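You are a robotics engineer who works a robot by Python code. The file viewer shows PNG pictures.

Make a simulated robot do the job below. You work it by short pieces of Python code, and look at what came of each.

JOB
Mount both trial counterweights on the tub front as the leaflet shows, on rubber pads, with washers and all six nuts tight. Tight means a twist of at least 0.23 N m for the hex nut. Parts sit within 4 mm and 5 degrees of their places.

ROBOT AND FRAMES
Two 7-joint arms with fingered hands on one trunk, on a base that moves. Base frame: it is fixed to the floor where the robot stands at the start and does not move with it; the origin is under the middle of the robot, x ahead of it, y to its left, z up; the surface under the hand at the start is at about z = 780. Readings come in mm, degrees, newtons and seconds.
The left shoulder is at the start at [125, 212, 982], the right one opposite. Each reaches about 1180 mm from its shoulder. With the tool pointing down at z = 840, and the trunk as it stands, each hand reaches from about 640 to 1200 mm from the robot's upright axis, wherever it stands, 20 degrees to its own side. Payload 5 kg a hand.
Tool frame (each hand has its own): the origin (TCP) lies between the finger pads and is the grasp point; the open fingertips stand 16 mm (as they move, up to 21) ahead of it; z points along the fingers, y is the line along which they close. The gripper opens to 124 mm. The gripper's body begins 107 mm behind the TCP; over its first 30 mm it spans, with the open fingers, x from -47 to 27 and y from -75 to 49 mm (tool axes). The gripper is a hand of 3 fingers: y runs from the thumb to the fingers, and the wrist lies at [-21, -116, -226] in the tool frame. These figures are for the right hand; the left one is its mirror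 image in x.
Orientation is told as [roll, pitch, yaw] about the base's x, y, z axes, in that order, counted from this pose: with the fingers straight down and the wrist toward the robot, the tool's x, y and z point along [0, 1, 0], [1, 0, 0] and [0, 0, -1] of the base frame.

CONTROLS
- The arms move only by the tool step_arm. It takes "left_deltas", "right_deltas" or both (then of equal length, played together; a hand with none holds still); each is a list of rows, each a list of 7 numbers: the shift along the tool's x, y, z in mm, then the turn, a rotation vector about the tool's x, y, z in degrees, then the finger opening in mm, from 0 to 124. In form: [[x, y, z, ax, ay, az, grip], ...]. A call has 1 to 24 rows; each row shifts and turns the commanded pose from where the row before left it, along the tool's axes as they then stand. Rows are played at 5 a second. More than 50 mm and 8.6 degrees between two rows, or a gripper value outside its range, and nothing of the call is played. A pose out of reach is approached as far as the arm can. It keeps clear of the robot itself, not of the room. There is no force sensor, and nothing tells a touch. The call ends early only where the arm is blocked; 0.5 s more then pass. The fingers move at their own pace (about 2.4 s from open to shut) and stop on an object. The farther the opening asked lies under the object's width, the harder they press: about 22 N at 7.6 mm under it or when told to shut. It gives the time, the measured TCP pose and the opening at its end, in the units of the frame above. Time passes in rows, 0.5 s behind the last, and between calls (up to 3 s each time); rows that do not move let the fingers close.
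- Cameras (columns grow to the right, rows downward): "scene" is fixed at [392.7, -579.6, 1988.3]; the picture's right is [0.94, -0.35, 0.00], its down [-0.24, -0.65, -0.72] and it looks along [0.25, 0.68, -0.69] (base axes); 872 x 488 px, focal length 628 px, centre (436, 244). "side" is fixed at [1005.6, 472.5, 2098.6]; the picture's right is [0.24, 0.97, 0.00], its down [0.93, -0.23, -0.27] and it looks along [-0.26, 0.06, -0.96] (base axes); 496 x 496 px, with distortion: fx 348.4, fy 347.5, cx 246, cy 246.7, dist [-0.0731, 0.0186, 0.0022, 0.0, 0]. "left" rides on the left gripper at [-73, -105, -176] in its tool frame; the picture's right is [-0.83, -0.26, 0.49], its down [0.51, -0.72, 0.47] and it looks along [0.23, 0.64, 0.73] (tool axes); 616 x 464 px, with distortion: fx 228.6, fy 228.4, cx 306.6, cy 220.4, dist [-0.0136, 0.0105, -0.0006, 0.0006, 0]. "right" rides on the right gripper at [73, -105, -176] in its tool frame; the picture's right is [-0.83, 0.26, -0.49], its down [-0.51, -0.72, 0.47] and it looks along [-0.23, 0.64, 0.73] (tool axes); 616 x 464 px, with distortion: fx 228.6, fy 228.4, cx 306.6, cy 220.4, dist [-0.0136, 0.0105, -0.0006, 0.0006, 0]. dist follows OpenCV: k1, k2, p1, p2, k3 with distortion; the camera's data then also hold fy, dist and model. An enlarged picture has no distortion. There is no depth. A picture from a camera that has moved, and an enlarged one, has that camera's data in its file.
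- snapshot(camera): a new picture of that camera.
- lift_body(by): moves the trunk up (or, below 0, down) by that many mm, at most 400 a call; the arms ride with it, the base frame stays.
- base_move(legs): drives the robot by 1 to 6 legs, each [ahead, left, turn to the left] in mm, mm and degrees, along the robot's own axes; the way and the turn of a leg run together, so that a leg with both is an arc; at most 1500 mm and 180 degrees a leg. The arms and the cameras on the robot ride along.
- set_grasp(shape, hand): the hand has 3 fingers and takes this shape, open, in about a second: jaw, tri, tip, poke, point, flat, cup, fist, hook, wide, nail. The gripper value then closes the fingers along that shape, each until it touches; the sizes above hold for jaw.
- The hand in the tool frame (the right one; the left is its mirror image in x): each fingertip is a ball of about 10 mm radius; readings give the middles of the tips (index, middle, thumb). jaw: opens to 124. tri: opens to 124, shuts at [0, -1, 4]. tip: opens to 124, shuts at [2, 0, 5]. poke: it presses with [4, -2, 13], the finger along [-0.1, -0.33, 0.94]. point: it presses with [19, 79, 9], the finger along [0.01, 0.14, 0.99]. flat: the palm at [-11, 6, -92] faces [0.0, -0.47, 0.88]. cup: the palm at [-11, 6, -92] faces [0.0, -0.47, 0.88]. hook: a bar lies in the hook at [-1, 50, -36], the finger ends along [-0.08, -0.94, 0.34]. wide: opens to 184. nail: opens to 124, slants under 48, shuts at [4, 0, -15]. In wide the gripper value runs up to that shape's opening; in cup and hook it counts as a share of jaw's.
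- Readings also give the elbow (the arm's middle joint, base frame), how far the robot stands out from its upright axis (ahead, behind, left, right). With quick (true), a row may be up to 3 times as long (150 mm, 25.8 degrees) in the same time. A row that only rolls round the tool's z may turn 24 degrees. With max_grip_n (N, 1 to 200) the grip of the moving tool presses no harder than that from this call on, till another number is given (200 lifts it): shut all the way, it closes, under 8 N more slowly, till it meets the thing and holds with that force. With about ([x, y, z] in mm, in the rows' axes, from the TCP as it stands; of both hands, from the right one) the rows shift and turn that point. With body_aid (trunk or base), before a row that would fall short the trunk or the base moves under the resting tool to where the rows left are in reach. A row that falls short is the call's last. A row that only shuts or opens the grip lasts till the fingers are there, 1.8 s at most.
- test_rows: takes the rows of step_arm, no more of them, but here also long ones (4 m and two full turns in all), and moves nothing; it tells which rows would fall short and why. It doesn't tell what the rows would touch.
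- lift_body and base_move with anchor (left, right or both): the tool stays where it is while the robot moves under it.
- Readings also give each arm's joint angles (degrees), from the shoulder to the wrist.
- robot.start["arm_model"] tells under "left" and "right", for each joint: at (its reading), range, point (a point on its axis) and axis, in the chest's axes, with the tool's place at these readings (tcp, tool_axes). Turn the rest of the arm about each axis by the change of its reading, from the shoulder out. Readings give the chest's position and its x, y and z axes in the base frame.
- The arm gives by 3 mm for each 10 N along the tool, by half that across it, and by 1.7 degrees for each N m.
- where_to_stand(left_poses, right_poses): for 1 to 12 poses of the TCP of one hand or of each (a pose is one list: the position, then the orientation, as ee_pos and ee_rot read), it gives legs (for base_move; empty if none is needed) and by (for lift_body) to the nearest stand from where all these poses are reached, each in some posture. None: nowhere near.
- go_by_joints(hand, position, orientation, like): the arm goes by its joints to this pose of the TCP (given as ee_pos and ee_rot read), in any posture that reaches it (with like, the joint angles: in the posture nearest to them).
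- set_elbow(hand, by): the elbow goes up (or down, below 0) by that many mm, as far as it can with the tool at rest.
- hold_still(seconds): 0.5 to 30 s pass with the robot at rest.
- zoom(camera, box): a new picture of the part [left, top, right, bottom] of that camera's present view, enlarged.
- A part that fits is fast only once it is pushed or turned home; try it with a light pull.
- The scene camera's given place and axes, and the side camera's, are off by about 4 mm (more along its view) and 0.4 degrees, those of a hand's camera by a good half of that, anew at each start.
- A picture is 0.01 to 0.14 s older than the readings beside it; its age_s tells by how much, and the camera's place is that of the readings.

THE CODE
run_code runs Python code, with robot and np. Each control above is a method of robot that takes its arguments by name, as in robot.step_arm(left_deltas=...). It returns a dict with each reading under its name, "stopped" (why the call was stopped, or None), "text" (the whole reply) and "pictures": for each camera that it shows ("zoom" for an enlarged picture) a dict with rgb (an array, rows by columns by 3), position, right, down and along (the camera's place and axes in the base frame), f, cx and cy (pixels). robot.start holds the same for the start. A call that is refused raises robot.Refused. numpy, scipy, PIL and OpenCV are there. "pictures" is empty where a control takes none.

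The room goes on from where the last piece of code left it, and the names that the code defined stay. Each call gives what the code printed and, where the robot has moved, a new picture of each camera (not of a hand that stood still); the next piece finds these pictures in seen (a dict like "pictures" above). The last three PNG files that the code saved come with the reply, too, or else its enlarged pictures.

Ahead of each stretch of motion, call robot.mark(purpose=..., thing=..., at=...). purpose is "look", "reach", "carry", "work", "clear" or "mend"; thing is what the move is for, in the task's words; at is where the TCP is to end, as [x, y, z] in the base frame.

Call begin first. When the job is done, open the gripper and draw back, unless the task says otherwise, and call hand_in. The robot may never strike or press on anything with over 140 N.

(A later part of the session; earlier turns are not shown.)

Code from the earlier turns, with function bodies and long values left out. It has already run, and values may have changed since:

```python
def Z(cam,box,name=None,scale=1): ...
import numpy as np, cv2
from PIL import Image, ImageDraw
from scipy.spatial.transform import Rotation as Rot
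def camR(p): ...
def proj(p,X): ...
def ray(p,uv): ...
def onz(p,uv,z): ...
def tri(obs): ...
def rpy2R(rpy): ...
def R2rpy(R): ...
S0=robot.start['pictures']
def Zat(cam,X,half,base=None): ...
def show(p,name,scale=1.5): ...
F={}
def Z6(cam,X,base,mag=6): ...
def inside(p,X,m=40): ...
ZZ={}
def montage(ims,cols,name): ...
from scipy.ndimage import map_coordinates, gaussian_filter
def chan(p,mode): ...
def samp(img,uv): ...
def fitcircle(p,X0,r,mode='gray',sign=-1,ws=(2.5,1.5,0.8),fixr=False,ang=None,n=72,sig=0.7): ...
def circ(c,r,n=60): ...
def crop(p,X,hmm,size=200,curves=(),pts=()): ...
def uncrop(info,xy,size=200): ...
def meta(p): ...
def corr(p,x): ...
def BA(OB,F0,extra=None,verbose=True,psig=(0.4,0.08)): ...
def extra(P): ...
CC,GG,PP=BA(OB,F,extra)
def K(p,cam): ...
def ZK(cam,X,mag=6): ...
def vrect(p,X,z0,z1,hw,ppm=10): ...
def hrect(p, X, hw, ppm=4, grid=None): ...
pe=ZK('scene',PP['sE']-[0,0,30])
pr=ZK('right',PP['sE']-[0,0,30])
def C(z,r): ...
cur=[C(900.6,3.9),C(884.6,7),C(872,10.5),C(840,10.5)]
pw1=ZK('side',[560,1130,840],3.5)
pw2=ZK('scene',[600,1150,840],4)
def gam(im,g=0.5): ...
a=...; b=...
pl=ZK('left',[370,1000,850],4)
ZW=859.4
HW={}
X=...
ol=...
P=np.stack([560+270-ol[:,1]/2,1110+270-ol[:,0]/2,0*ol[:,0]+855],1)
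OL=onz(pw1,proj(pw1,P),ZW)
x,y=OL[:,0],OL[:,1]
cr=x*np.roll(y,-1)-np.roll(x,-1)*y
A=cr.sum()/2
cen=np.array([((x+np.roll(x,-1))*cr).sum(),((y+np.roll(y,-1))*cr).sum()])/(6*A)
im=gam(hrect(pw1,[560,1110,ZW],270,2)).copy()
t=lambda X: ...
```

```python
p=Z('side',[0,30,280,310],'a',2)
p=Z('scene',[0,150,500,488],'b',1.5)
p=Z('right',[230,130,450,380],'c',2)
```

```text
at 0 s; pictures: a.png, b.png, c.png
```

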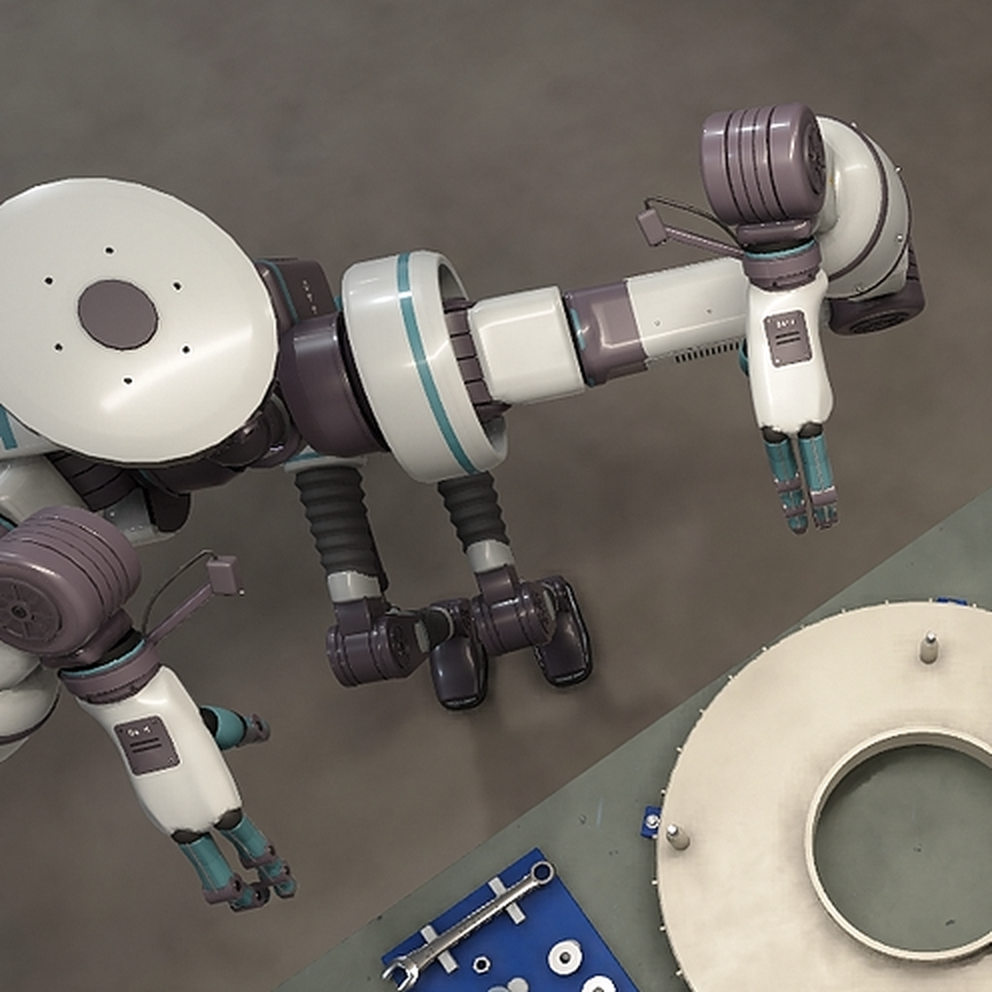

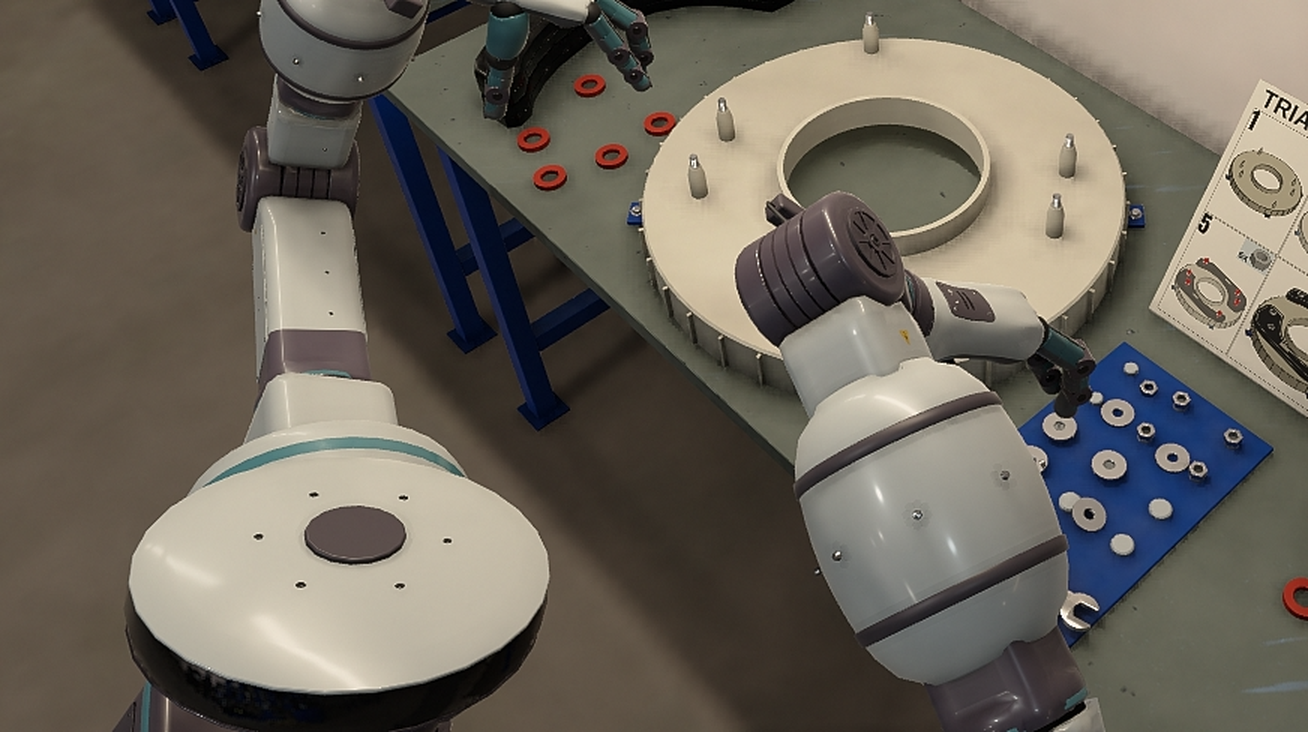

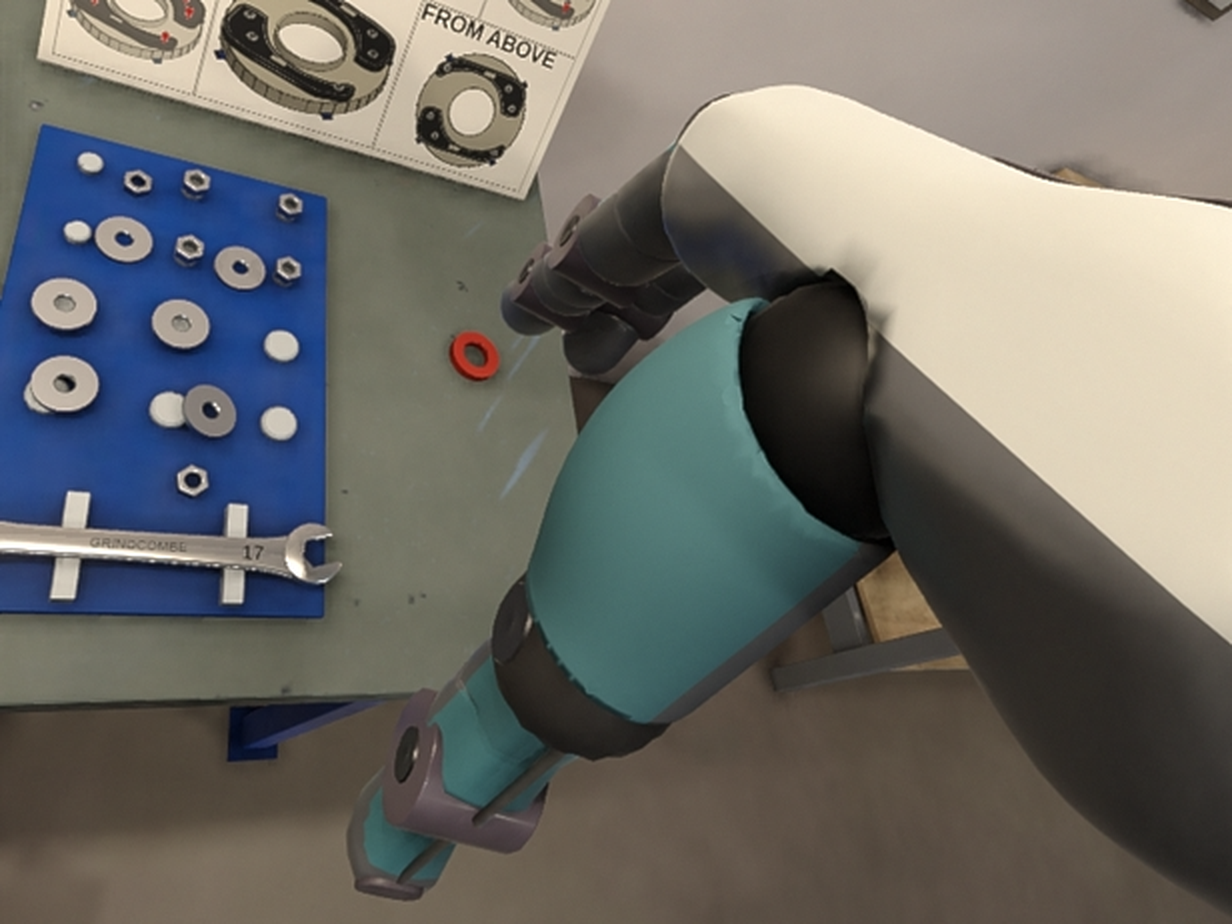

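```python
open('lib.py','a').write('''
def rodr(a,t):
    K=np.array([[0,-a[2],a[1]],[a[2],0,-a[0]],[-a[1],a[0],0]])
    return np.eye(3)+np.sin(t)*K+(1-np.cos(t))*K@K
class Arm:
    def __init__(s,m):
        s.at=np.array(m['at']); s.rng=np.array(m['range']); s.pt=np.array(m['point']); s.ax=np.array(m['axis']); s.ax/=np.linalg.norm(s.ax,axis=1,keepdims=True)
        s.tcp=np.array(m['tcp']); u,_,vt=np.linalg.svd(np.array(m['tool_axes']).T); s.R=u@vt
    def fk(s,q,ch):
        R=ch[1].copy(); t=ch[0].copy(); pts=[]; axs=[]
        for i in range(7):
            pts.append(R@s.pt[i]+t); axs.append(R@s.ax[i])
            Ri=rodr(s.ax[i],np.radians(q[i]-s.at[i]))
            t=t+R@(s.pt[i]-Ri@s.pt[i]); R=R@Ri
        return R@s.tcp+t,R@s.R,np.array(pts),np.array(axs)
    def ik(s,p,R,q,ch,it=30,null=None,gain=0.3):
        q=np.array(q,float)
        for k in range(it):
            P,Q,pts,axs=s.fk(q,ch)
            e=np.r_[(p-P)/300,Rot.from_matrix(R@Q.T).as_rotvec()]
            if np.linalg.norm(e)<2e-4 and (null is None or k>5): break
            J=np.vstack([np.cross(axs,P-pts).T/300,axs.T])
            n=np.linalg.norm(e)
            if n>0.3: e=e*0.3/n
            w=np.ones(7)
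            for _ in range(3):
                Jw=J*w; Ji=Jw.T@np.linalg.inv(Jw@Jw.T+1e-4*np.eye(6))
                dq=w*(Ji@e)
                if null is not None and k<5:
                    z=np.radians(null(q))*gain; dq=dq+w*((np.eye(7)-Ji@Jw)@z)
                qn=q+np.degrees(dq); bad=((qn<s.rng[:,0])&(dq<0))|((qn>s.rng[:,1])&(dq>0))
                if not (bad&(w>0)).any(): break
                w[bad]=0
            q=np.clip(q+np.degrees(dq),s.rng[:,0],s.rng[:,1])
        P,Q,pts,axs=s.fk(q,ch)
        return q,np.linalg.norm(p-P),np.degrees(Rot.from_matrix(R@Q.T).magnitude()),pts
def chest(r): return np.array(r['chest position'],float),np.array(r['chest axes'],float).T
def Rz(d): return Rot.from_euler('z',d,degrees=True).as_matrix()
def Ry(d): return Rot.from_euler('y',d,degrees=True).as_matrix()
''')
exec(open('lib.py').read())
ARM={h:Arm(robot.start['arm_model'][h]) for h in('left','right')}
ST=robot.start
for h in ARM:
    P,Q,pts,axs=ARM[h].fk(ST[h+'_joint angles'],chest(ST)); print(P,R2rpy(Q),ST[h+'_ee_pos'],pts)
# table edge
pe=K(S0['side'],'side')
ZT=779.4
for uv in [(48,328),(340,121),(457,240)]: print(onz(pe,uv,ZT))
def pose(X,yaw): return [float(X[0]),float(X[1]),float(X[2]),0,0,float(yaw)]
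Lp=[pose(PP['p%d'%i]+[0,0,5],24) for i in range(5)]+[pose(PP['s'+k],24) for k in 'ABC']+[pose([590,1160,845],-60)]
Rp=[pose(PP['p5'],0),pose(PP['w0'],24),pose(F['n5'],24)]+[pose(PP['s'+k],24) for k in 'ABCDEF']
print(robot.where_to_stand(left_poses=Lp,right_poses=Rp)['text'])
print(robot.test_rows(left_deltas=[[0,0,200,0,0,0,100]])['text'])
```

```text
[ 411.44  542.75 1126.67] [-0.05  0.03  0.01] [410.0, 541.3, 1126.7] [[ 126.31  128.5   981.88]
 [ 126.31  212.3   981.88]
 [ 117.31  354.99  968.64]
 [ 111.58  691.69  970.  ]
 [ 173.97  673.64 1100.57]
 [ 295.8   564.23 1352.3 ]
 [ 328.87  564.2  1308.32]]
[ 642.32   25.17 1129.64] [-0.01 -0.02 -0.04] [640.6, 25.2, 1129.0] [[ 126.31 -127.4   981.88]
 [ 126.31 -211.1   981.88]
 [ 249.83 -271.29 1023.21]
 [ 544.99 -383.32 1140.68]
 [ 560.4  -262.47 1220.72]
 [ 526.47    3.97 1355.09]
 [ 559.6     3.85 1311.14]]
[[ 769.81 -237.28  779.4 ]]
[[ 168.54 1119.52  779.4 ]]
[[ 817.44 1412.12  779.4 ]]
legs: [[75.0, 450.0, 0.0], [0.0, 0.0, 30.0]]
by: 300.0
every row is in reach
left fingertips at the last pose, as now bent (base frame): [[481.0, 533.0, 923.0], [481.0, 558.0, 922.0], [338.0, 542.0, 925.0]]
at 0 s; pictures: scene, side
```

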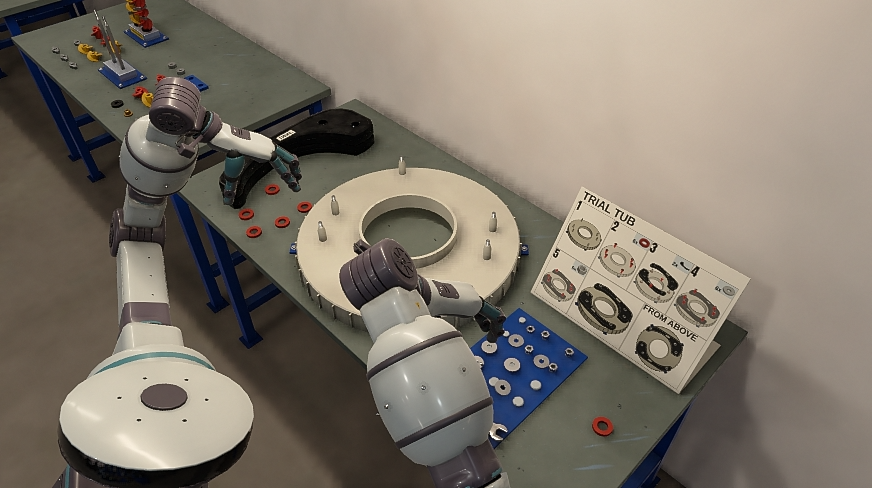

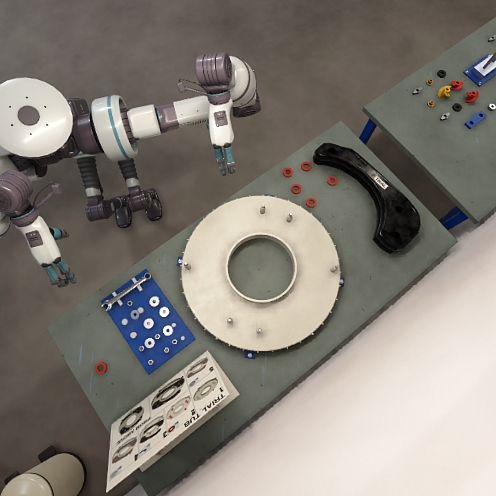

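```python
HD=23.9
U=np.array([np.cos(np.radians(HD)),np.sin(np.radians(HD)),0]); V=np.array([-U[1],U[0],0])
def uv2(u,v,z=0): return u*U+v*V+[0,0,z]
def touv(X): return np.array([np.dot(X[:2],U[:2]),np.dot(X[:2],V[:2])])
def mkch(u,v,hd,z,pitch,fx):
    return uv2(u,v,z)+Rz(hd)@[fx,0,0],Rz(hd)@Ry(pitch)
def nullf(h):
    a=ARM[h]; mid=a.rng.mean(1); half=(a.rng[:,1]-a.rng[:,0])/2
    return lambda q:-20*((q-mid)/half)**3
def track(h,q,ch,poses,null=True):
    out=[]
    for p,R in poses:
        q,ep,er,pts=ARM[h].ik(np.array(p,float),R,q,ch,null=nullf(h) if null else None)
        out.append((q,ep,er,pts))
        if ep>2 or er>1: break
    return out
def interp(p0,R0_,p1,R1,n):
    rv=Rot.from_matrix(R1@R0_.T).as_rotvec()
    return [(p0+(p1-p0)*t,Rot.from_rotvec(rv*t).as_matrix()@R0_) for t in np.linspace(0,1,n+1)[1:]]
def seed(h,ch,hd):
    q=np.array(ST['right_joint angles'])
    q=np.array([90,50,-20,90,40,-70,40.])
    s=1 if h=='left' else -1
    p=ch[0]+Rz(hd)@[600,s*250,0]; p[2]=950
    for _ in range(10): q,ep,er,pts=ARM[h].ik(p,rpy2R([0,0,hd]),q,ch,null=nullf(h))
    return q,p
def yawrange(h,ch,hd,X):
    q,p=seed(h,ch,hd); R=rpy2R([0,0,hd])
    o=track(h,q,ch,interp(p,R,np.array(X,float),R,10))
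    if o[-1][1]>2: return None
    q=o[-1][0]; res=[]
    for s in(-1,1):
        oo=track(h,q,ch,[(X,rpy2R([0,0,hd+s*a])) for a in range(10,201,10)])
        res.append(s*10*(len(oo)-(1 if oo[-1][1]>2 or oo[-1][2]>1 else 0)))
    return res,np.round(q),round(o[-1][3][3][2])
for z,pitch,fx in [(1295,15,50),(1383,0,0)]:
    ch=mkch(280,280,HD,z,pitch,fx); print('chest',z)
    for h,T in [('right',{**{k:PP['s'+k] for k in 'ABCDEF'},'p5':PP['p5'],'w0':PP['w0'],'n5':F['n5']}),('left',{**{k:PP['s'+k] for k in 'ABCDEF'},'p0':PP['p0'],'p4':PP['p4'],'W':[590,1160,845],'W2':[590,1160,800]})]:
        for k,X in T.items(): print(h,k,yawrange(h,ch,HD,X))
```

```text
chest 1295
right A ([-50, 200], array([  62.,   18.,  -79.,  131.,   15., -114.,   85.]), 980)
right B ([-70, 200], array([  68.,   13.,  -78.,  117.,   19., -107.,   83.]), 1013)
right C ([-100, 140], array([ 77.,   8., -71.,  81.,  26., -84.,  66.]), 1076)
right D ([-130, 200], array([ 69.,  42., -59.,  98.,  37., -73.,  50.]), 1082)
right E ([-120, 200], array([ 62.,  54., -57., 112.,  38., -72.,  53.]), 1096)
right F None
right p5 ([-170, 160], array([ 32.,  90., -52.,  88.,  96., -18.,  -6.]), 1267)
right w0 ([-110, 200], array([ 27.,  89., -53., 127.,  20., -40.,  74.]), 1262)
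right n5 ([-150, 170], array([ 42.,  77., -50.,  96.,  58., -35.,  28.]), 1181)
left A None
left B ([-200, 80], array([ 55.,  56., -60., 136.,  28., -85.,  69.]), 1077)
left C ([-200, 130], array([ 69.,  41., -60.,  99.,  36., -74.,  51.]), 1080)
left D ([-130, 90], array([ 78.,   6., -71.,  79.,  26., -83.,  66.]), 1079)
left E ([-170, 100], array([ 76.,   2., -75.,  87.,  24., -91.,  74.]), 1064)
left F ([-200, 60], array([  71.,    2.,  -86.,  115.,   21., -114.,   94.]), 1022)
left p0 ([-200, 10], array([ 19.,  86., -57., 143.,  -0., -56.,  88.]), 1226)
left p4 ([-200, 120], array([ 29.,  86., -52., 122.,  25., -38.,  67.]), 1239)
left W ([-170, 160], array([ 50.,  72., -49.,  93.,  60., -45.,  24.]), 1160)
left W2 ([-170, 160], array([ 48.,  69., -50.,  90.,  57., -41.,  24.]), 1141)
chest 1383
right A ([-60, 200], array([  30.,   18.,  -68.,  121.,    0., -102.,   69.]), 988)
right B ([-50, 200], array([ 38.,  11., -68., 106.,   5., -96.,  69.]), 1018)
right C ([-70, 100], array([ 55.,   2., -64.,  66.,  18., -73.,  58.]), 1119)
right D ([-140, 120], array([ 48.,  34., -55.,  84.,  31., -65.,  43.]), 1120)
right E ([-130, 200], array([ 40.,  46., -52.,  99.,  32., -65.,  47.]), 1126)
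right F ([-90, 200], array([ 18.,  65., -50., 133.,  19., -69.,  66.]), 1173)
right p5 ([-190, 80], array([ 20.,  75., -50.,  73.,  93., -21., -14.]), 1250)
right w0 ([-130, 200], array([  8.,  75., -47., 114.,  20., -39.,  64.]), 1241)
right n5 ([-190, 120], array([ 28.,  64., -49.,  81.,  57., -33.,  19.]), 1189)
left A ([-200, 30], array([ 24.,  45., -58., 133.,  10., -87.,  67.]), 1064)
left B ([-200, 90], array([ 29.,  49., -54., 123.,  20., -78.,  62.]), 1102)
left C ([-130, 140], array([ 48.,  33., -55.,  85.,  30., -66.,  44.]), 1117)
left D ([-100, 60], array([ 56.,  -0., -65.,  63.,  18., -72.,  58.]), 1125)
left E ([-130, 70], array([ 51.,  -2., -67.,  73.,  13., -81.,  65.]), 1095)
left F ([-200, 40], array([  33.,    1.,  -72.,  106.,   -3., -103.,   71.]), 990)
left p0 ([-200, 130], array([ -1.,  73., -50., 129.,   0., -52.,  79.]), 1215)
left p4 ([-200, 130], array([ 11.,  73., -47., 109.,  25., -38.,  57.]), 1222)
left W ([-100, 170], array([ 34.,  60., -47.,  79.,  57., -41.,  17.]), 1181)
left W2 ([-80, 150], array([ 33.,  57., -49.,  74.,  57., -38.,  15.]), 1162)
at 0 s; pictures: none, as the robot has not moved
```

```python
ZS={(c,k):K(p,c) for (c,k),p in ZZ.items()}
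def triP(obs): return tri([(K(S0[c],c) if isinstance(c,str) else c,uv) for c,uv in obs])
# leaflet corners
print('leaflet TL',triP([('scene',(582,187)),('right',(206,13.5))]))
print('leaflet TR',triP([('scene',(751,278)),('right',(353,97))]))
print('leaflet BL',triP([('scene',(531,292)),('right',(183,146)),('side',(208,350))]))
print('leaflet BR',triP([('scene',(680,394)),('right',(316,184)),('side',(109,424))]))
# pad thickness, hole; washer thickness, hole; nut
p=ZS['scene','p5']; X=PP['p5']
c,r,e,fr=fitcircle(ZS['side','p3'],PP['p3'],11.3,'red',1,ws=(1,0.7)); print('pad hole',r,fr)
ims=[crop(p,X,28,400,[circ(X,21),circ(X-[0,0,8],21),circ(X,11.3)])[0]]
for k in ['w2','w3']:
    X=PP[k]; ims.append(crop(ZS['right',k],X,24,400,[circ(X,18),circ(X-[0,0,4],18),circ(X,5.5)])[0])
X=PP['w2']; ims.append(crop(ZS['left','w2'],X,24,400,[circ(X,18),circ(X-[0,0,4],18),circ(X,5.5)])[0])
X=PP['w2']; ims.append(crop(ZS['scene','w2'],X,24,400,[circ(X,18),circ(X-[0,0,4],18),circ(X,5.5)])[0])
X=PP['w2']; ims.append(crop(ZS['side','w2'],X,24,400,[circ(X,18),circ(X-[0,0,4],18),circ(X,5.5)])[0])
montage(ims,3,'a')
# nuts, rough
for k in ['n%d'%i for i in range(6)]+['d0','d1','d2','d3','w5']:
    uv=proj(ZZ['side',k],F[k]); z={'n0':793.5,'n3':793.5,'w5':793}.get(k,801.5 if k[0]=='n' else 793.4)
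    PP[k]=onz(ZS['side',k],uv,z)[0]
ims=[crop(ZS[c,k],PP[k],18,200,[circ(PP[k],8.5)])[0] for c in ['side','scene','right','left'] for k in ['n%d'%i for i in range(6)]]
montage(ims,6,'b')
TC=np.array([750.75,596.05,0])
p=ZK('scene',TC+[0,0,850],3)
Image.fromarray(crop(p,TC+[0,0,850],300,1000,[circ(TC+[0,0,839.4],280,200),circ(TC+[0,0,869.4],123,200),circ(TC+[0,0,839.4],123,200)])[0]).save('c.png')
```

```text
leaflet TL (array([1125.73,  396.42, 1043.54]), array([0.3, 0.3]))
leaflet TR (array([1295.53,   13.19, 1042.15]), array([2.5, 2.5]))
leaflet BL (array([989.11, 337.51, 784.24]), array([1. , 0.7, 0.8]))
leaflet BR (array([1153.87,  -50.98,  792.42]), array([1.2, 2.4, 1.9]))
pad hole 11.197140925455962 0.8611111111111112
at 0 s; pictures: a.png, b.png, c.png
```

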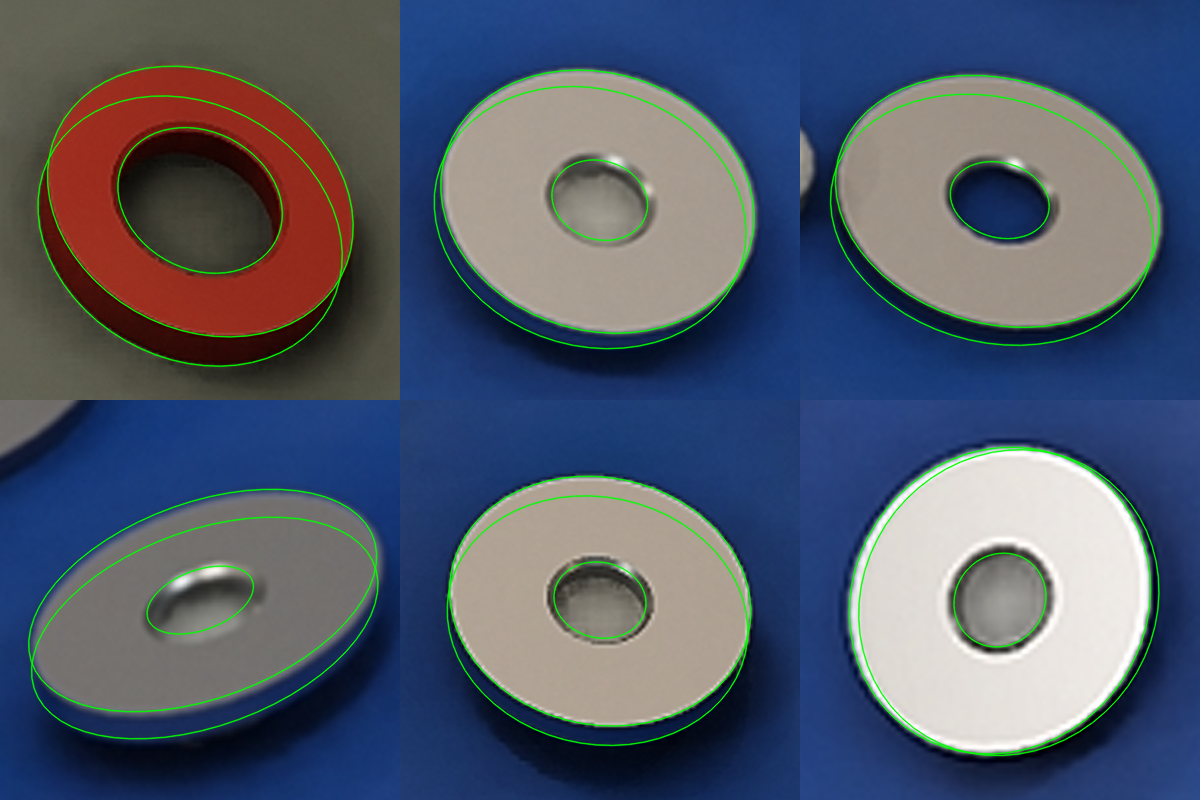

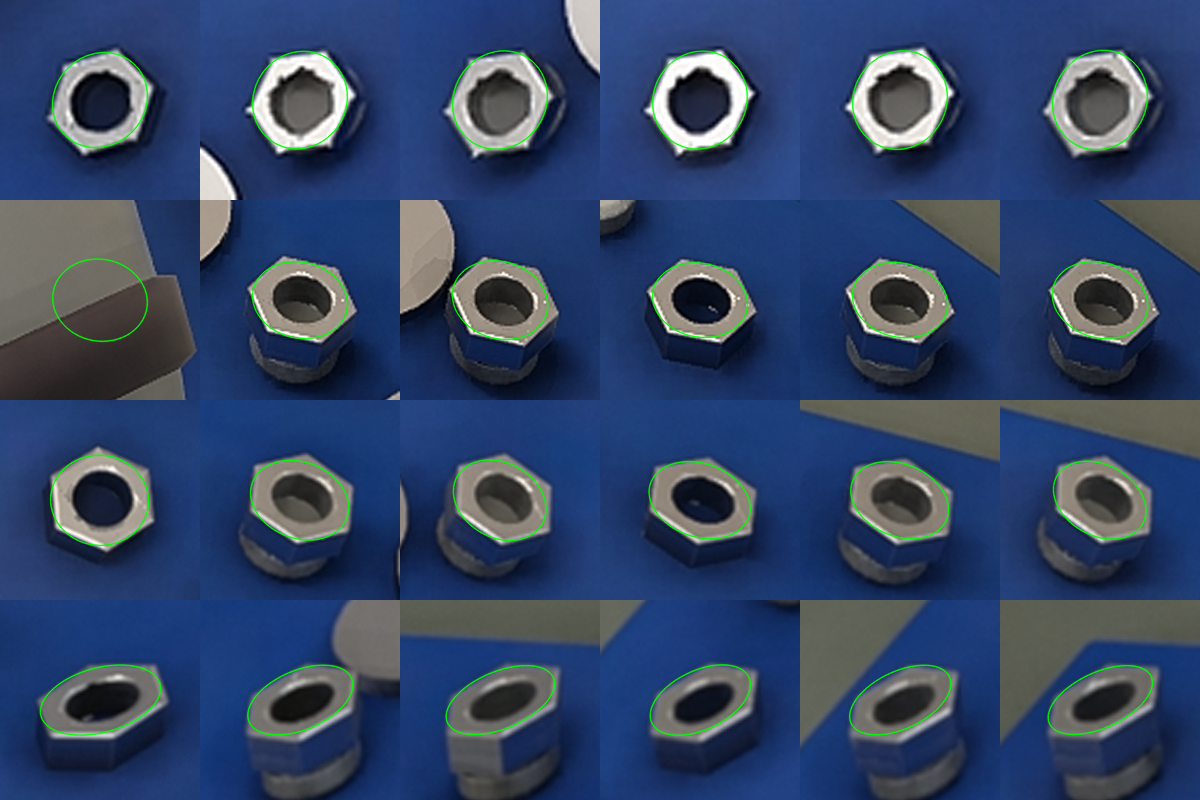

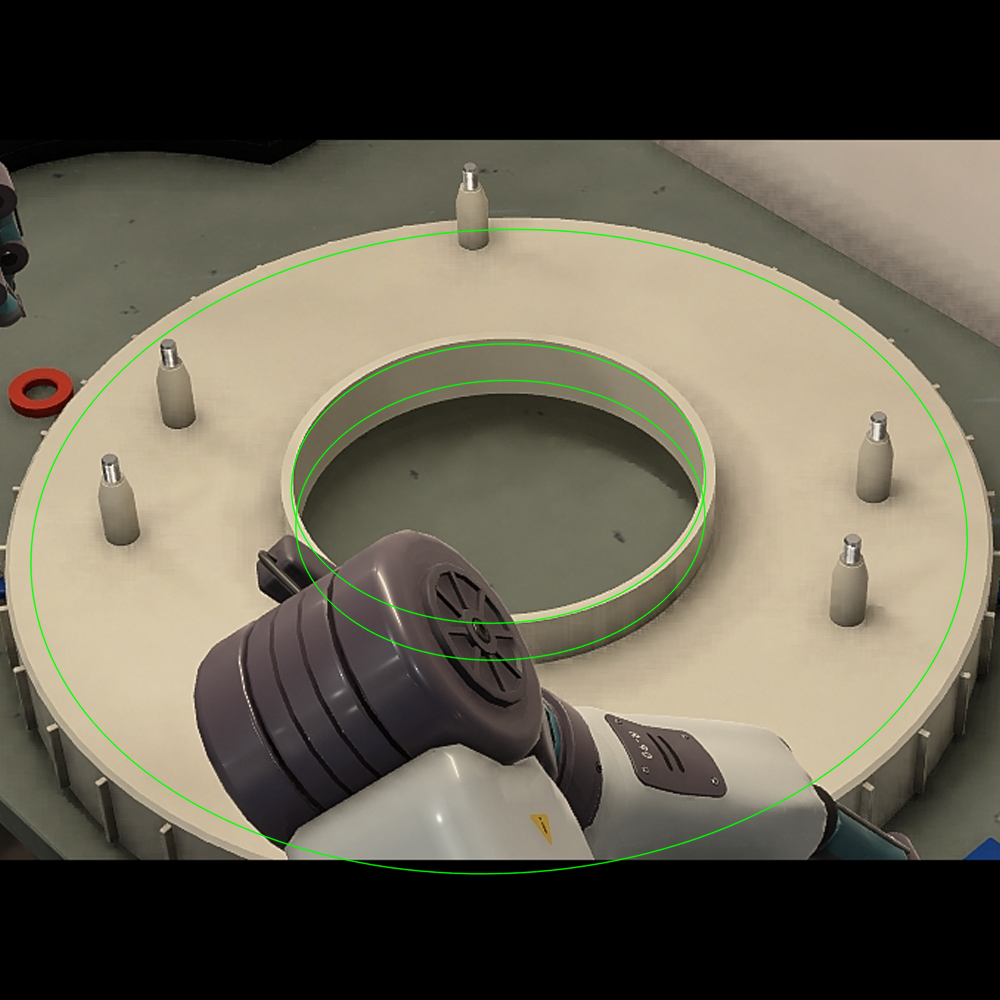

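```python
def brief(r,hands=('left','right')):
    print('t',r['t'],'stopped',r['stopped'])
    for h in hands:
        print(h,r[h+'_ee_pos'],r[h+'_ee_rot'],'grip',r[h+'_grip_width'],r[h+'_shape'],'tips',r[h+'_fingertips'],'q',r[h+'_joint angles'],'elbow',r[h+'_elbow'])
robot.mark(purpose='reach',thing='rubber pads',at=[410,541,1127])
r=robot.lift_body(by=300,anchor='both')
print(r['text'])
```

```text
t: 5.2
left_ee_pos: [409.8, 542.4, 1126.5]
left_ee_rot: [0.0, 0.0, 0.0]
left_grip_width: 123.8
left_shape: jaw
left_fingertips: [[-9.4, 70.7, 3.9], [16.2, 70.4, 5.0], [0.0, -72.2, 2.3]]
left_joint angles: [-12.4, 58.2, 66.3, 133.8, 77.5, -90.3, 14.0]
left_elbow: [-58.8, 637.0, 1091.6]
right_ee_pos: [640.1, 25.4, 1128.6]
right_ee_rot: [0.0, 0.1, -0.2]
right_grip_width: 123.5
right_shape: jaw
right_fingertips: [[8.8, 70.0, 4.2], [-15.4, 71.9, 5.2], [-0.1, -72.2, 2.8]]
right_joint angles: [114.7, 31.9, -82.6, 120.7, 58.5, -94.6, 85.6]
right_elbow: [486.1, -433.0, 1301.8]
trunk travel left (down, up): [-475.0, 88.0]
robot x, y, heading: [1.9, 2.5, -0.1]
stands out: [737.0, 260.0, 716.0, 512.0]
chest position: [40.3, 0.2, 1291.9]
chest axes: [[0.9207, 0.0, -0.3902], [0.0, 1.0, 0.0], [0.3902, 0.0, 0.9207]]
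at 5 s; pictures: scene, side
```

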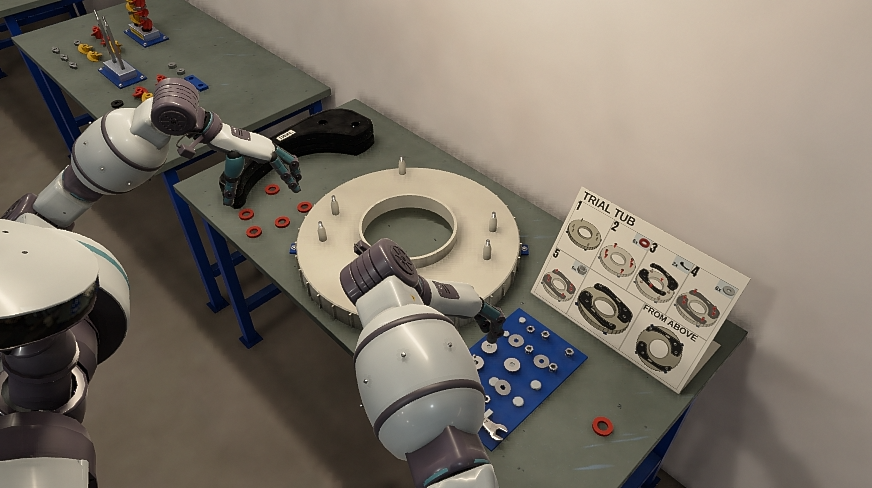

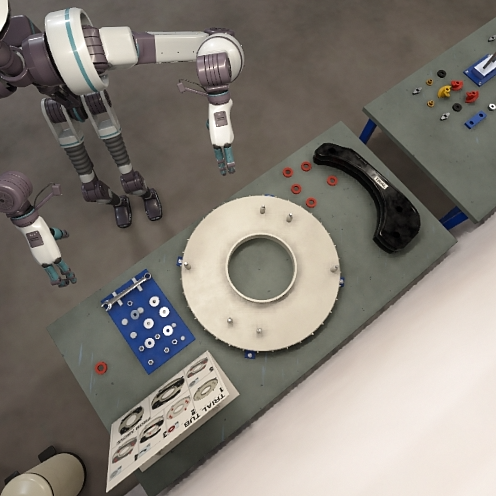

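```python
ST=r
for u,v in [(200,300),(240,320),(200,360)]:
    ch=mkch(u,v,HD,1292,23,40); print('stand',u,v,uv2(u,v))
    for h,T in [('right',{**{k:PP['s'+k] for k in 'ABCDEF'},'p5':PP['p5'],'w0':PP['w0'],'n5':F['n5']}),('left',{**{k:PP['s'+k] for k in 'ABCDEF'},'p0':PP['p0'],'p4':PP['p4'],'W':[590,1160,845],'W2':[590,1160,800],'W1up':uv2(750,270,950),'W2up':uv2(1105,208,950)})]:
        print(h,'; '.join('%s %s'%(k,(lambda o:None if o is None else (o[0],int(o[1][3]),int(o[1][5]),o[2]))(yawrange(h,ch,HD,X))) for k,X in T.items()))
```

```text
stand 200 300 [ 61.31 355.3    0.  ]
right A ([-70, 200], 124, -105, 1011); B ([-90, 200], 108, -98, 1034); C ([-70, 90], 65, -75, 1097); D ([-130, 110], 82, -68, 1088); E ([-130, 190], 98, -69, 1091); F ([-90, 200], 134, -72, 1138); p5 ([-180, 80], 74, -32, 1178); w0 ([-130, 200], 117, -42, 1199); n5 ([-180, 100], 81, -41, 1124)
left A ([-200, 80], 134, -94, 1040); B ([-200, 90], 124, -84, 1067); C ([-110, 130], 82, -70, 1084); D ([-80, 50], 57, -73, 1110); E ([-110, 60], 69, -82, 1090); F ([-200, 70], 105, -106, 1025); p0 ([-200, 90], 136, -60, 1150); p4 ([-200, 130], 114, -46, 1157); W ([-100, 160], 81, -50, 1114); W2 ([-90, 160], 78, -47, 1096); W1up ([-200, 70], 131, -106, 1060); W2up ([-100, 80], 71, -77, 1120)
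stand 240 320 [ 89.78 389.8    0.  ]
right A ([-60, 200], 130, -108, 1000); B ([-80, 200], 115, -102, 1024); C ([-90, 120], 76, -79, 1081); D ([-160, 140], 89, -69, 1086); E ([-130, 200], 104, -68, 1098); F ([-90, 200], 139, -68, 1172); p5 ([-200, 90], 76, -28, 1209); w0 ([-130, 200], 120, -36, 1244); n5 ([-170, 150], 85, -38, 1148)
left A ([-200, 70], 138, -99, 1026); B ([-200, 90], 129, -87, 1059); C ([-150, 160], 90, -73, 1077); D ([-100, 60], 64, -78, 1098); E ([-130, 60], 74, -86, 1082); F ([-200, 70], 106, -110, 1017); p0 ([-200, 50], 141, -63, 1147); p4 ([-200, 120], 120, -47, 1172); W ([-170, 160], 89, -50, 1124); W2 ([-160, 170], 87, -46, 1106); W1up ([-200, 60], 134, -110, 1051); W2up ([-120, 90], 78, -81, 1112)
stand 200 360 [ 37.   410.16   0.  ]
right A ([-70, 200], 129, -102, 1015); B ([-80, 200], 113, -97, 1033); C ([-80, 100], 71, -75, 1089); D ([-130, 100], 81, -65, 1093); E ([-140, 190], 96, -65, 1101); F ([-100, 200], 132, -63, 1184); p5 ([-160, 50], 63, -37, 1159); w0 ([-140, 190], 112, -34, 1229); n5 ([-160, 80], 74, -40, 1126)
left A ([-200, 70], 132, -99, 1024); B ([-200, 90], 123, -88, 1051); C ([-110, 120], 81, -72, 1082); D ([-70, 30], 47, -71, 1127); E ([-100, 30], 60, -80, 1106); F ([-200, 70], 97, -105, 1036); p0 ([-200, 100], 138, -70, 1088); p4 ([-200, 120], 117, -53, 1123); W ([-120, 180], 86, -53, 1105); W2 ([-110, 170], 83, -49, 1087); W1up ([-200, 70], 126, -108, 1060); W2up ([-90, 70], 65, -77, 1128)
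at 5 s; pictures: none, as the robot has not moved
```

```python
robot.mark(purpose='reach',thing='rubber pads',at=[226,1031,1127])
r=robot.base_move(legs=[[147,350,24]])
print(r['text']); ST=r
print(touv(np.array(r['robot x, y, heading'])))
```

```text
t: 9.3
left_ee_pos: [228.7, 1033.4, 1126.0]
left_ee_rot: [0.0, 0.0, 23.6]
left_grip_width: 123.8
left_shape: jaw
left_fingertips: [[-9.4, 70.7, 3.9], [16.2, 70.4, 5.0], [0.0, -72.2, 2.3]]
left_joint angles: [-12.4, 58.3, 66.3, 133.8, 77.5, -90.3, 14.0]
left_elbow: [-235.5, 931.2, 1093.7]
right_ee_pos: [647.4, 651.8, 1128.2]
right_ee_rot: [-0.2, 0.1, 23.7]
right_grip_width: 123.5
right_shape: jaw
right_fingertips: [[8.8, 70.0, 4.2], [-15.4, 71.9, 5.2], [-0.1, -72.2, 2.8]]
right_joint angles: [114.8, 31.9, -82.6, 120.8, 58.5, -94.7, 85.6]
right_elbow: [688.4, 171.0, 1302.2]
trunk travel left (down, up): [-475.0, 89.0]
robot x, y, heading: [69.8, 369.6, 23.9]
stands out: [737.0, 260.0, 717.0, 511.0]
chest position: [109.0, 387.6, 1292.1]
chest axes: [[0.8431, 0.3697, -0.3904], [-0.4017, 0.9158, -0.0004], [0.3574, 0.1571, 0.9206]]
[213.56 309.63]
at 9 s; pictures: scene, right, left, side
```

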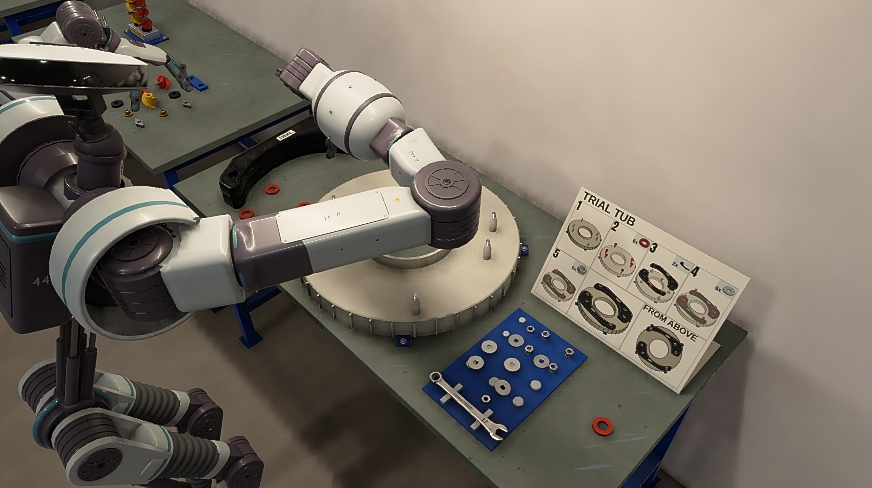

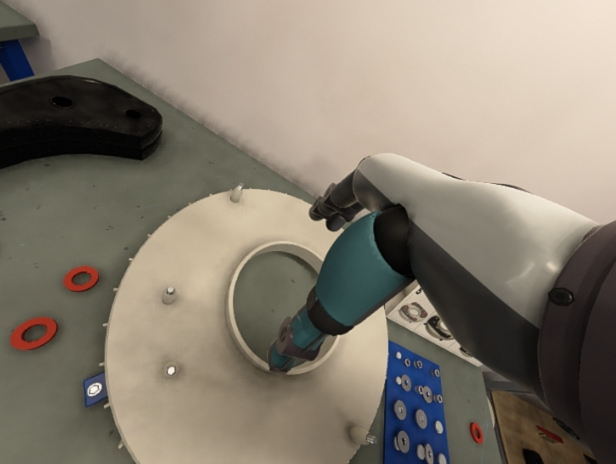

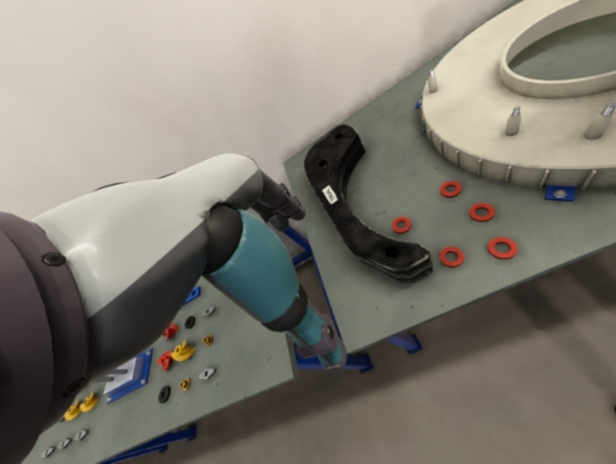

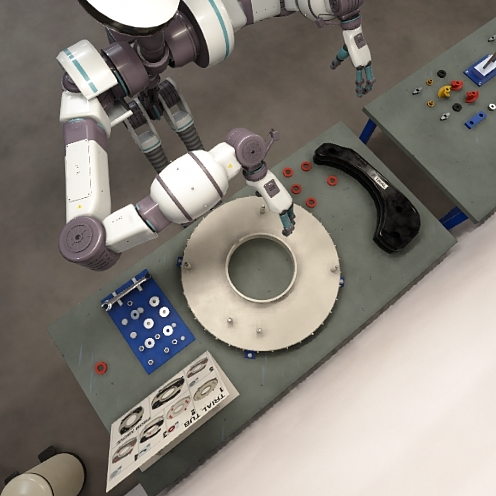

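```python
open('lib.py','a').write('''
def findcircle(p,X0,r,mode='gray',sign=-1,rng=5,step=0.5,sig=1.0,ang=None):
    img=gaussian_filter(chan(p,mode),sig)
    th=np.radians(np.linspace(0,360,48,endpoint=False) if ang is None else np.array(ang)); e=np.stack([np.cos(th),np.sin(th),0*th],1)
    g=np.arange(-rng,rng+1e-6,step); D=np.array([[a,b,0] for a in g for b in g])+np.array(X0,float)
    d=max(0.5,step)
    a=samp(img,proj(p,(D[:,None]+(r+d)*e).reshape(-1,3))).reshape(len(D),-1)
    b=samp(img,proj(p,(D[:,None]+(r-d)*e).reshape(-1,3))).reshape(len(D),-1)
    s=np.abs(a-b) if sign==0 else np.clip((a-b)*sign,0,None)
    return D[np.sqrt(s).mean(1).argmax()]
''')
exec(open('lib.py').read())
SPEC={'s':(3.9,'gray',0),'p':(20.9,'red',-1),'w':(18,'r',-1),'H':(13.65,'gray',1)}
def locate(p,X,kind,rng=5,**kw):
    r,mode,sign=SPEC[kind]
    c=findcircle(p,X,r,mode,sign,rng=rng,step=0.3 if kind=='s' else 0.5,ang=kw.get('ang'))
    return fitcircle(p,c,r,mode,sign,ws=(0.6,0.5) if kind=='s' else (1.2,0.8,0.6),**kw)
def observe(cam,keys,gid,rng=5,name='a',mag=6,thr=0.6,src=None):
    raw=robot.snapshot(camera=cam)['pictures'][cam]; base=K(raw,cam)
    out=[]; ims=[]; got=[]
    for k in keys:
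        X=(src or PP)[k]
        if (X-base['position'])@camR(base)[2]<30 or not inside(base,X,8): continue
        d=(X-base['position'])@camR(base)[2]
        m=min(mag,max(1.5,d*0.6/(SPEC[k[0]][0]+rng+4)))
        z=Z6(cam,X,base,m)
        p=K(z,cam)
        c,r,e,fr=locate(p,X,k[0],rng)
        ok=fr>thr and abs(r-SPEC[k[0]][0])<0.45
        print(cam,k,(c-X)[:2],round(r,2),round(fr,2),'ok' if ok else '--')
        im=crop(p,c,SPEC[k[0]][0]*1.3+5,curves=[circ(c,r)])[0]; cv2.putText(im,k+(' ok' if ok else ''),(3,14),0,0.5,(255,255,0),1); ims.append(im)
        if ok: out.append(dict(cam=cam,k=k,p=meta(z),uv=proj(p,c)[0],g=(cam,gid),s=(0.3 if k[0]=='s' else 0.15)))
    if ims: montage(ims,6,name)
    return out
PP['H1']=np.array([752.06,1128.6,ZW]); PP['H2']=np.array([656.9,1178.1,ZW]); PP['H3']=np.array([348.25,1002.5,ZW])
allk=['s'+k for k in 'ABCDEF']+['p%d'%i for i in range(6)]+['w%d'%i for i in range(5)]+['H1','H2','H3']
o1=observe('right',allk,1,name='a'); o2=observe('left',allk,1,name='b'); o3=observe('scene',['sF','w0','H1','H2','H3'],0,rng=2,name='c')
```

```text
right sA [ 1.46 -0.72] 3.97 1.0 ok
right sB [ 1.39 -1.08] 3.95 1.0 ok
right sC [ 1.29 -1.29] 3.9 0.97 ok
right sD [-4.63 -3.44] 4.15 0.49 --
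right sE [-5.04  3.44] 3.6 0.5 --
right sF [ 1.55 -0.73] 3.94 0.88 ok
right p2 [ 1.73 -1.76] 20.94 1.0 ok
right p3 [ 1.67 -1.8 ] 20.94 1.0 ok
right p5 [ 2.29 -1.18] 20.97 0.68 ok
right w0 [ 1.87 -0.89] 17.98 0.94 ok
right w1 [ 1.77 -0.73] 17.98 0.94 ok
right w2 [ 1.84 -0.94] 18.04 0.89 ok
right w3 [ 1.85 -0.82] 18.01 0.88 ok
right w4 [ 1.83 -0.84] 18.06 0.79 ok
right H1 [ 0.92 -2.54] 13.63 0.89 ok
right H2 [ 1.16 -2.97] 13.66 0.92 ok
left sB [-4.72  1.33] 3.69 0.46 --
left sC [-3.23 -1.76] 3.6 0.47 --
left p0 [ 1.39 -0.04] 21.03 1.0 ok
left p1 [ 1.47 -0.01] 21.05 0.97 ok
left p2 [ 1.5  -0.02] 21.03 0.99 ok
left p3 [ 1.63 -0.04] 21.03 0.96 ok
left p4 [1.6 0.1] 21.05 0.94 ok
left H1 [ 1.76 -0.26] 13.6 0.62 ok
left H2 [ 1.85 -0.35] 13.57 0.76 ok
left H3 [1.95 0.33] 13.7 0.93 ok
scene sF [-0.01 -0.22] 3.95 0.68 ok
scene w0 [ 0.02 -0.04] 17.99 1.0 ok
scene H1 [1.75 0.4 ] 13.35 0.22 --
scene H2 [-1.6  1.3] 14.43 0.35 --
scene H3 [0.03 0.08] 13.73 0.75 ok
at 9 s; pictures: a.png, b.png, c.png
```

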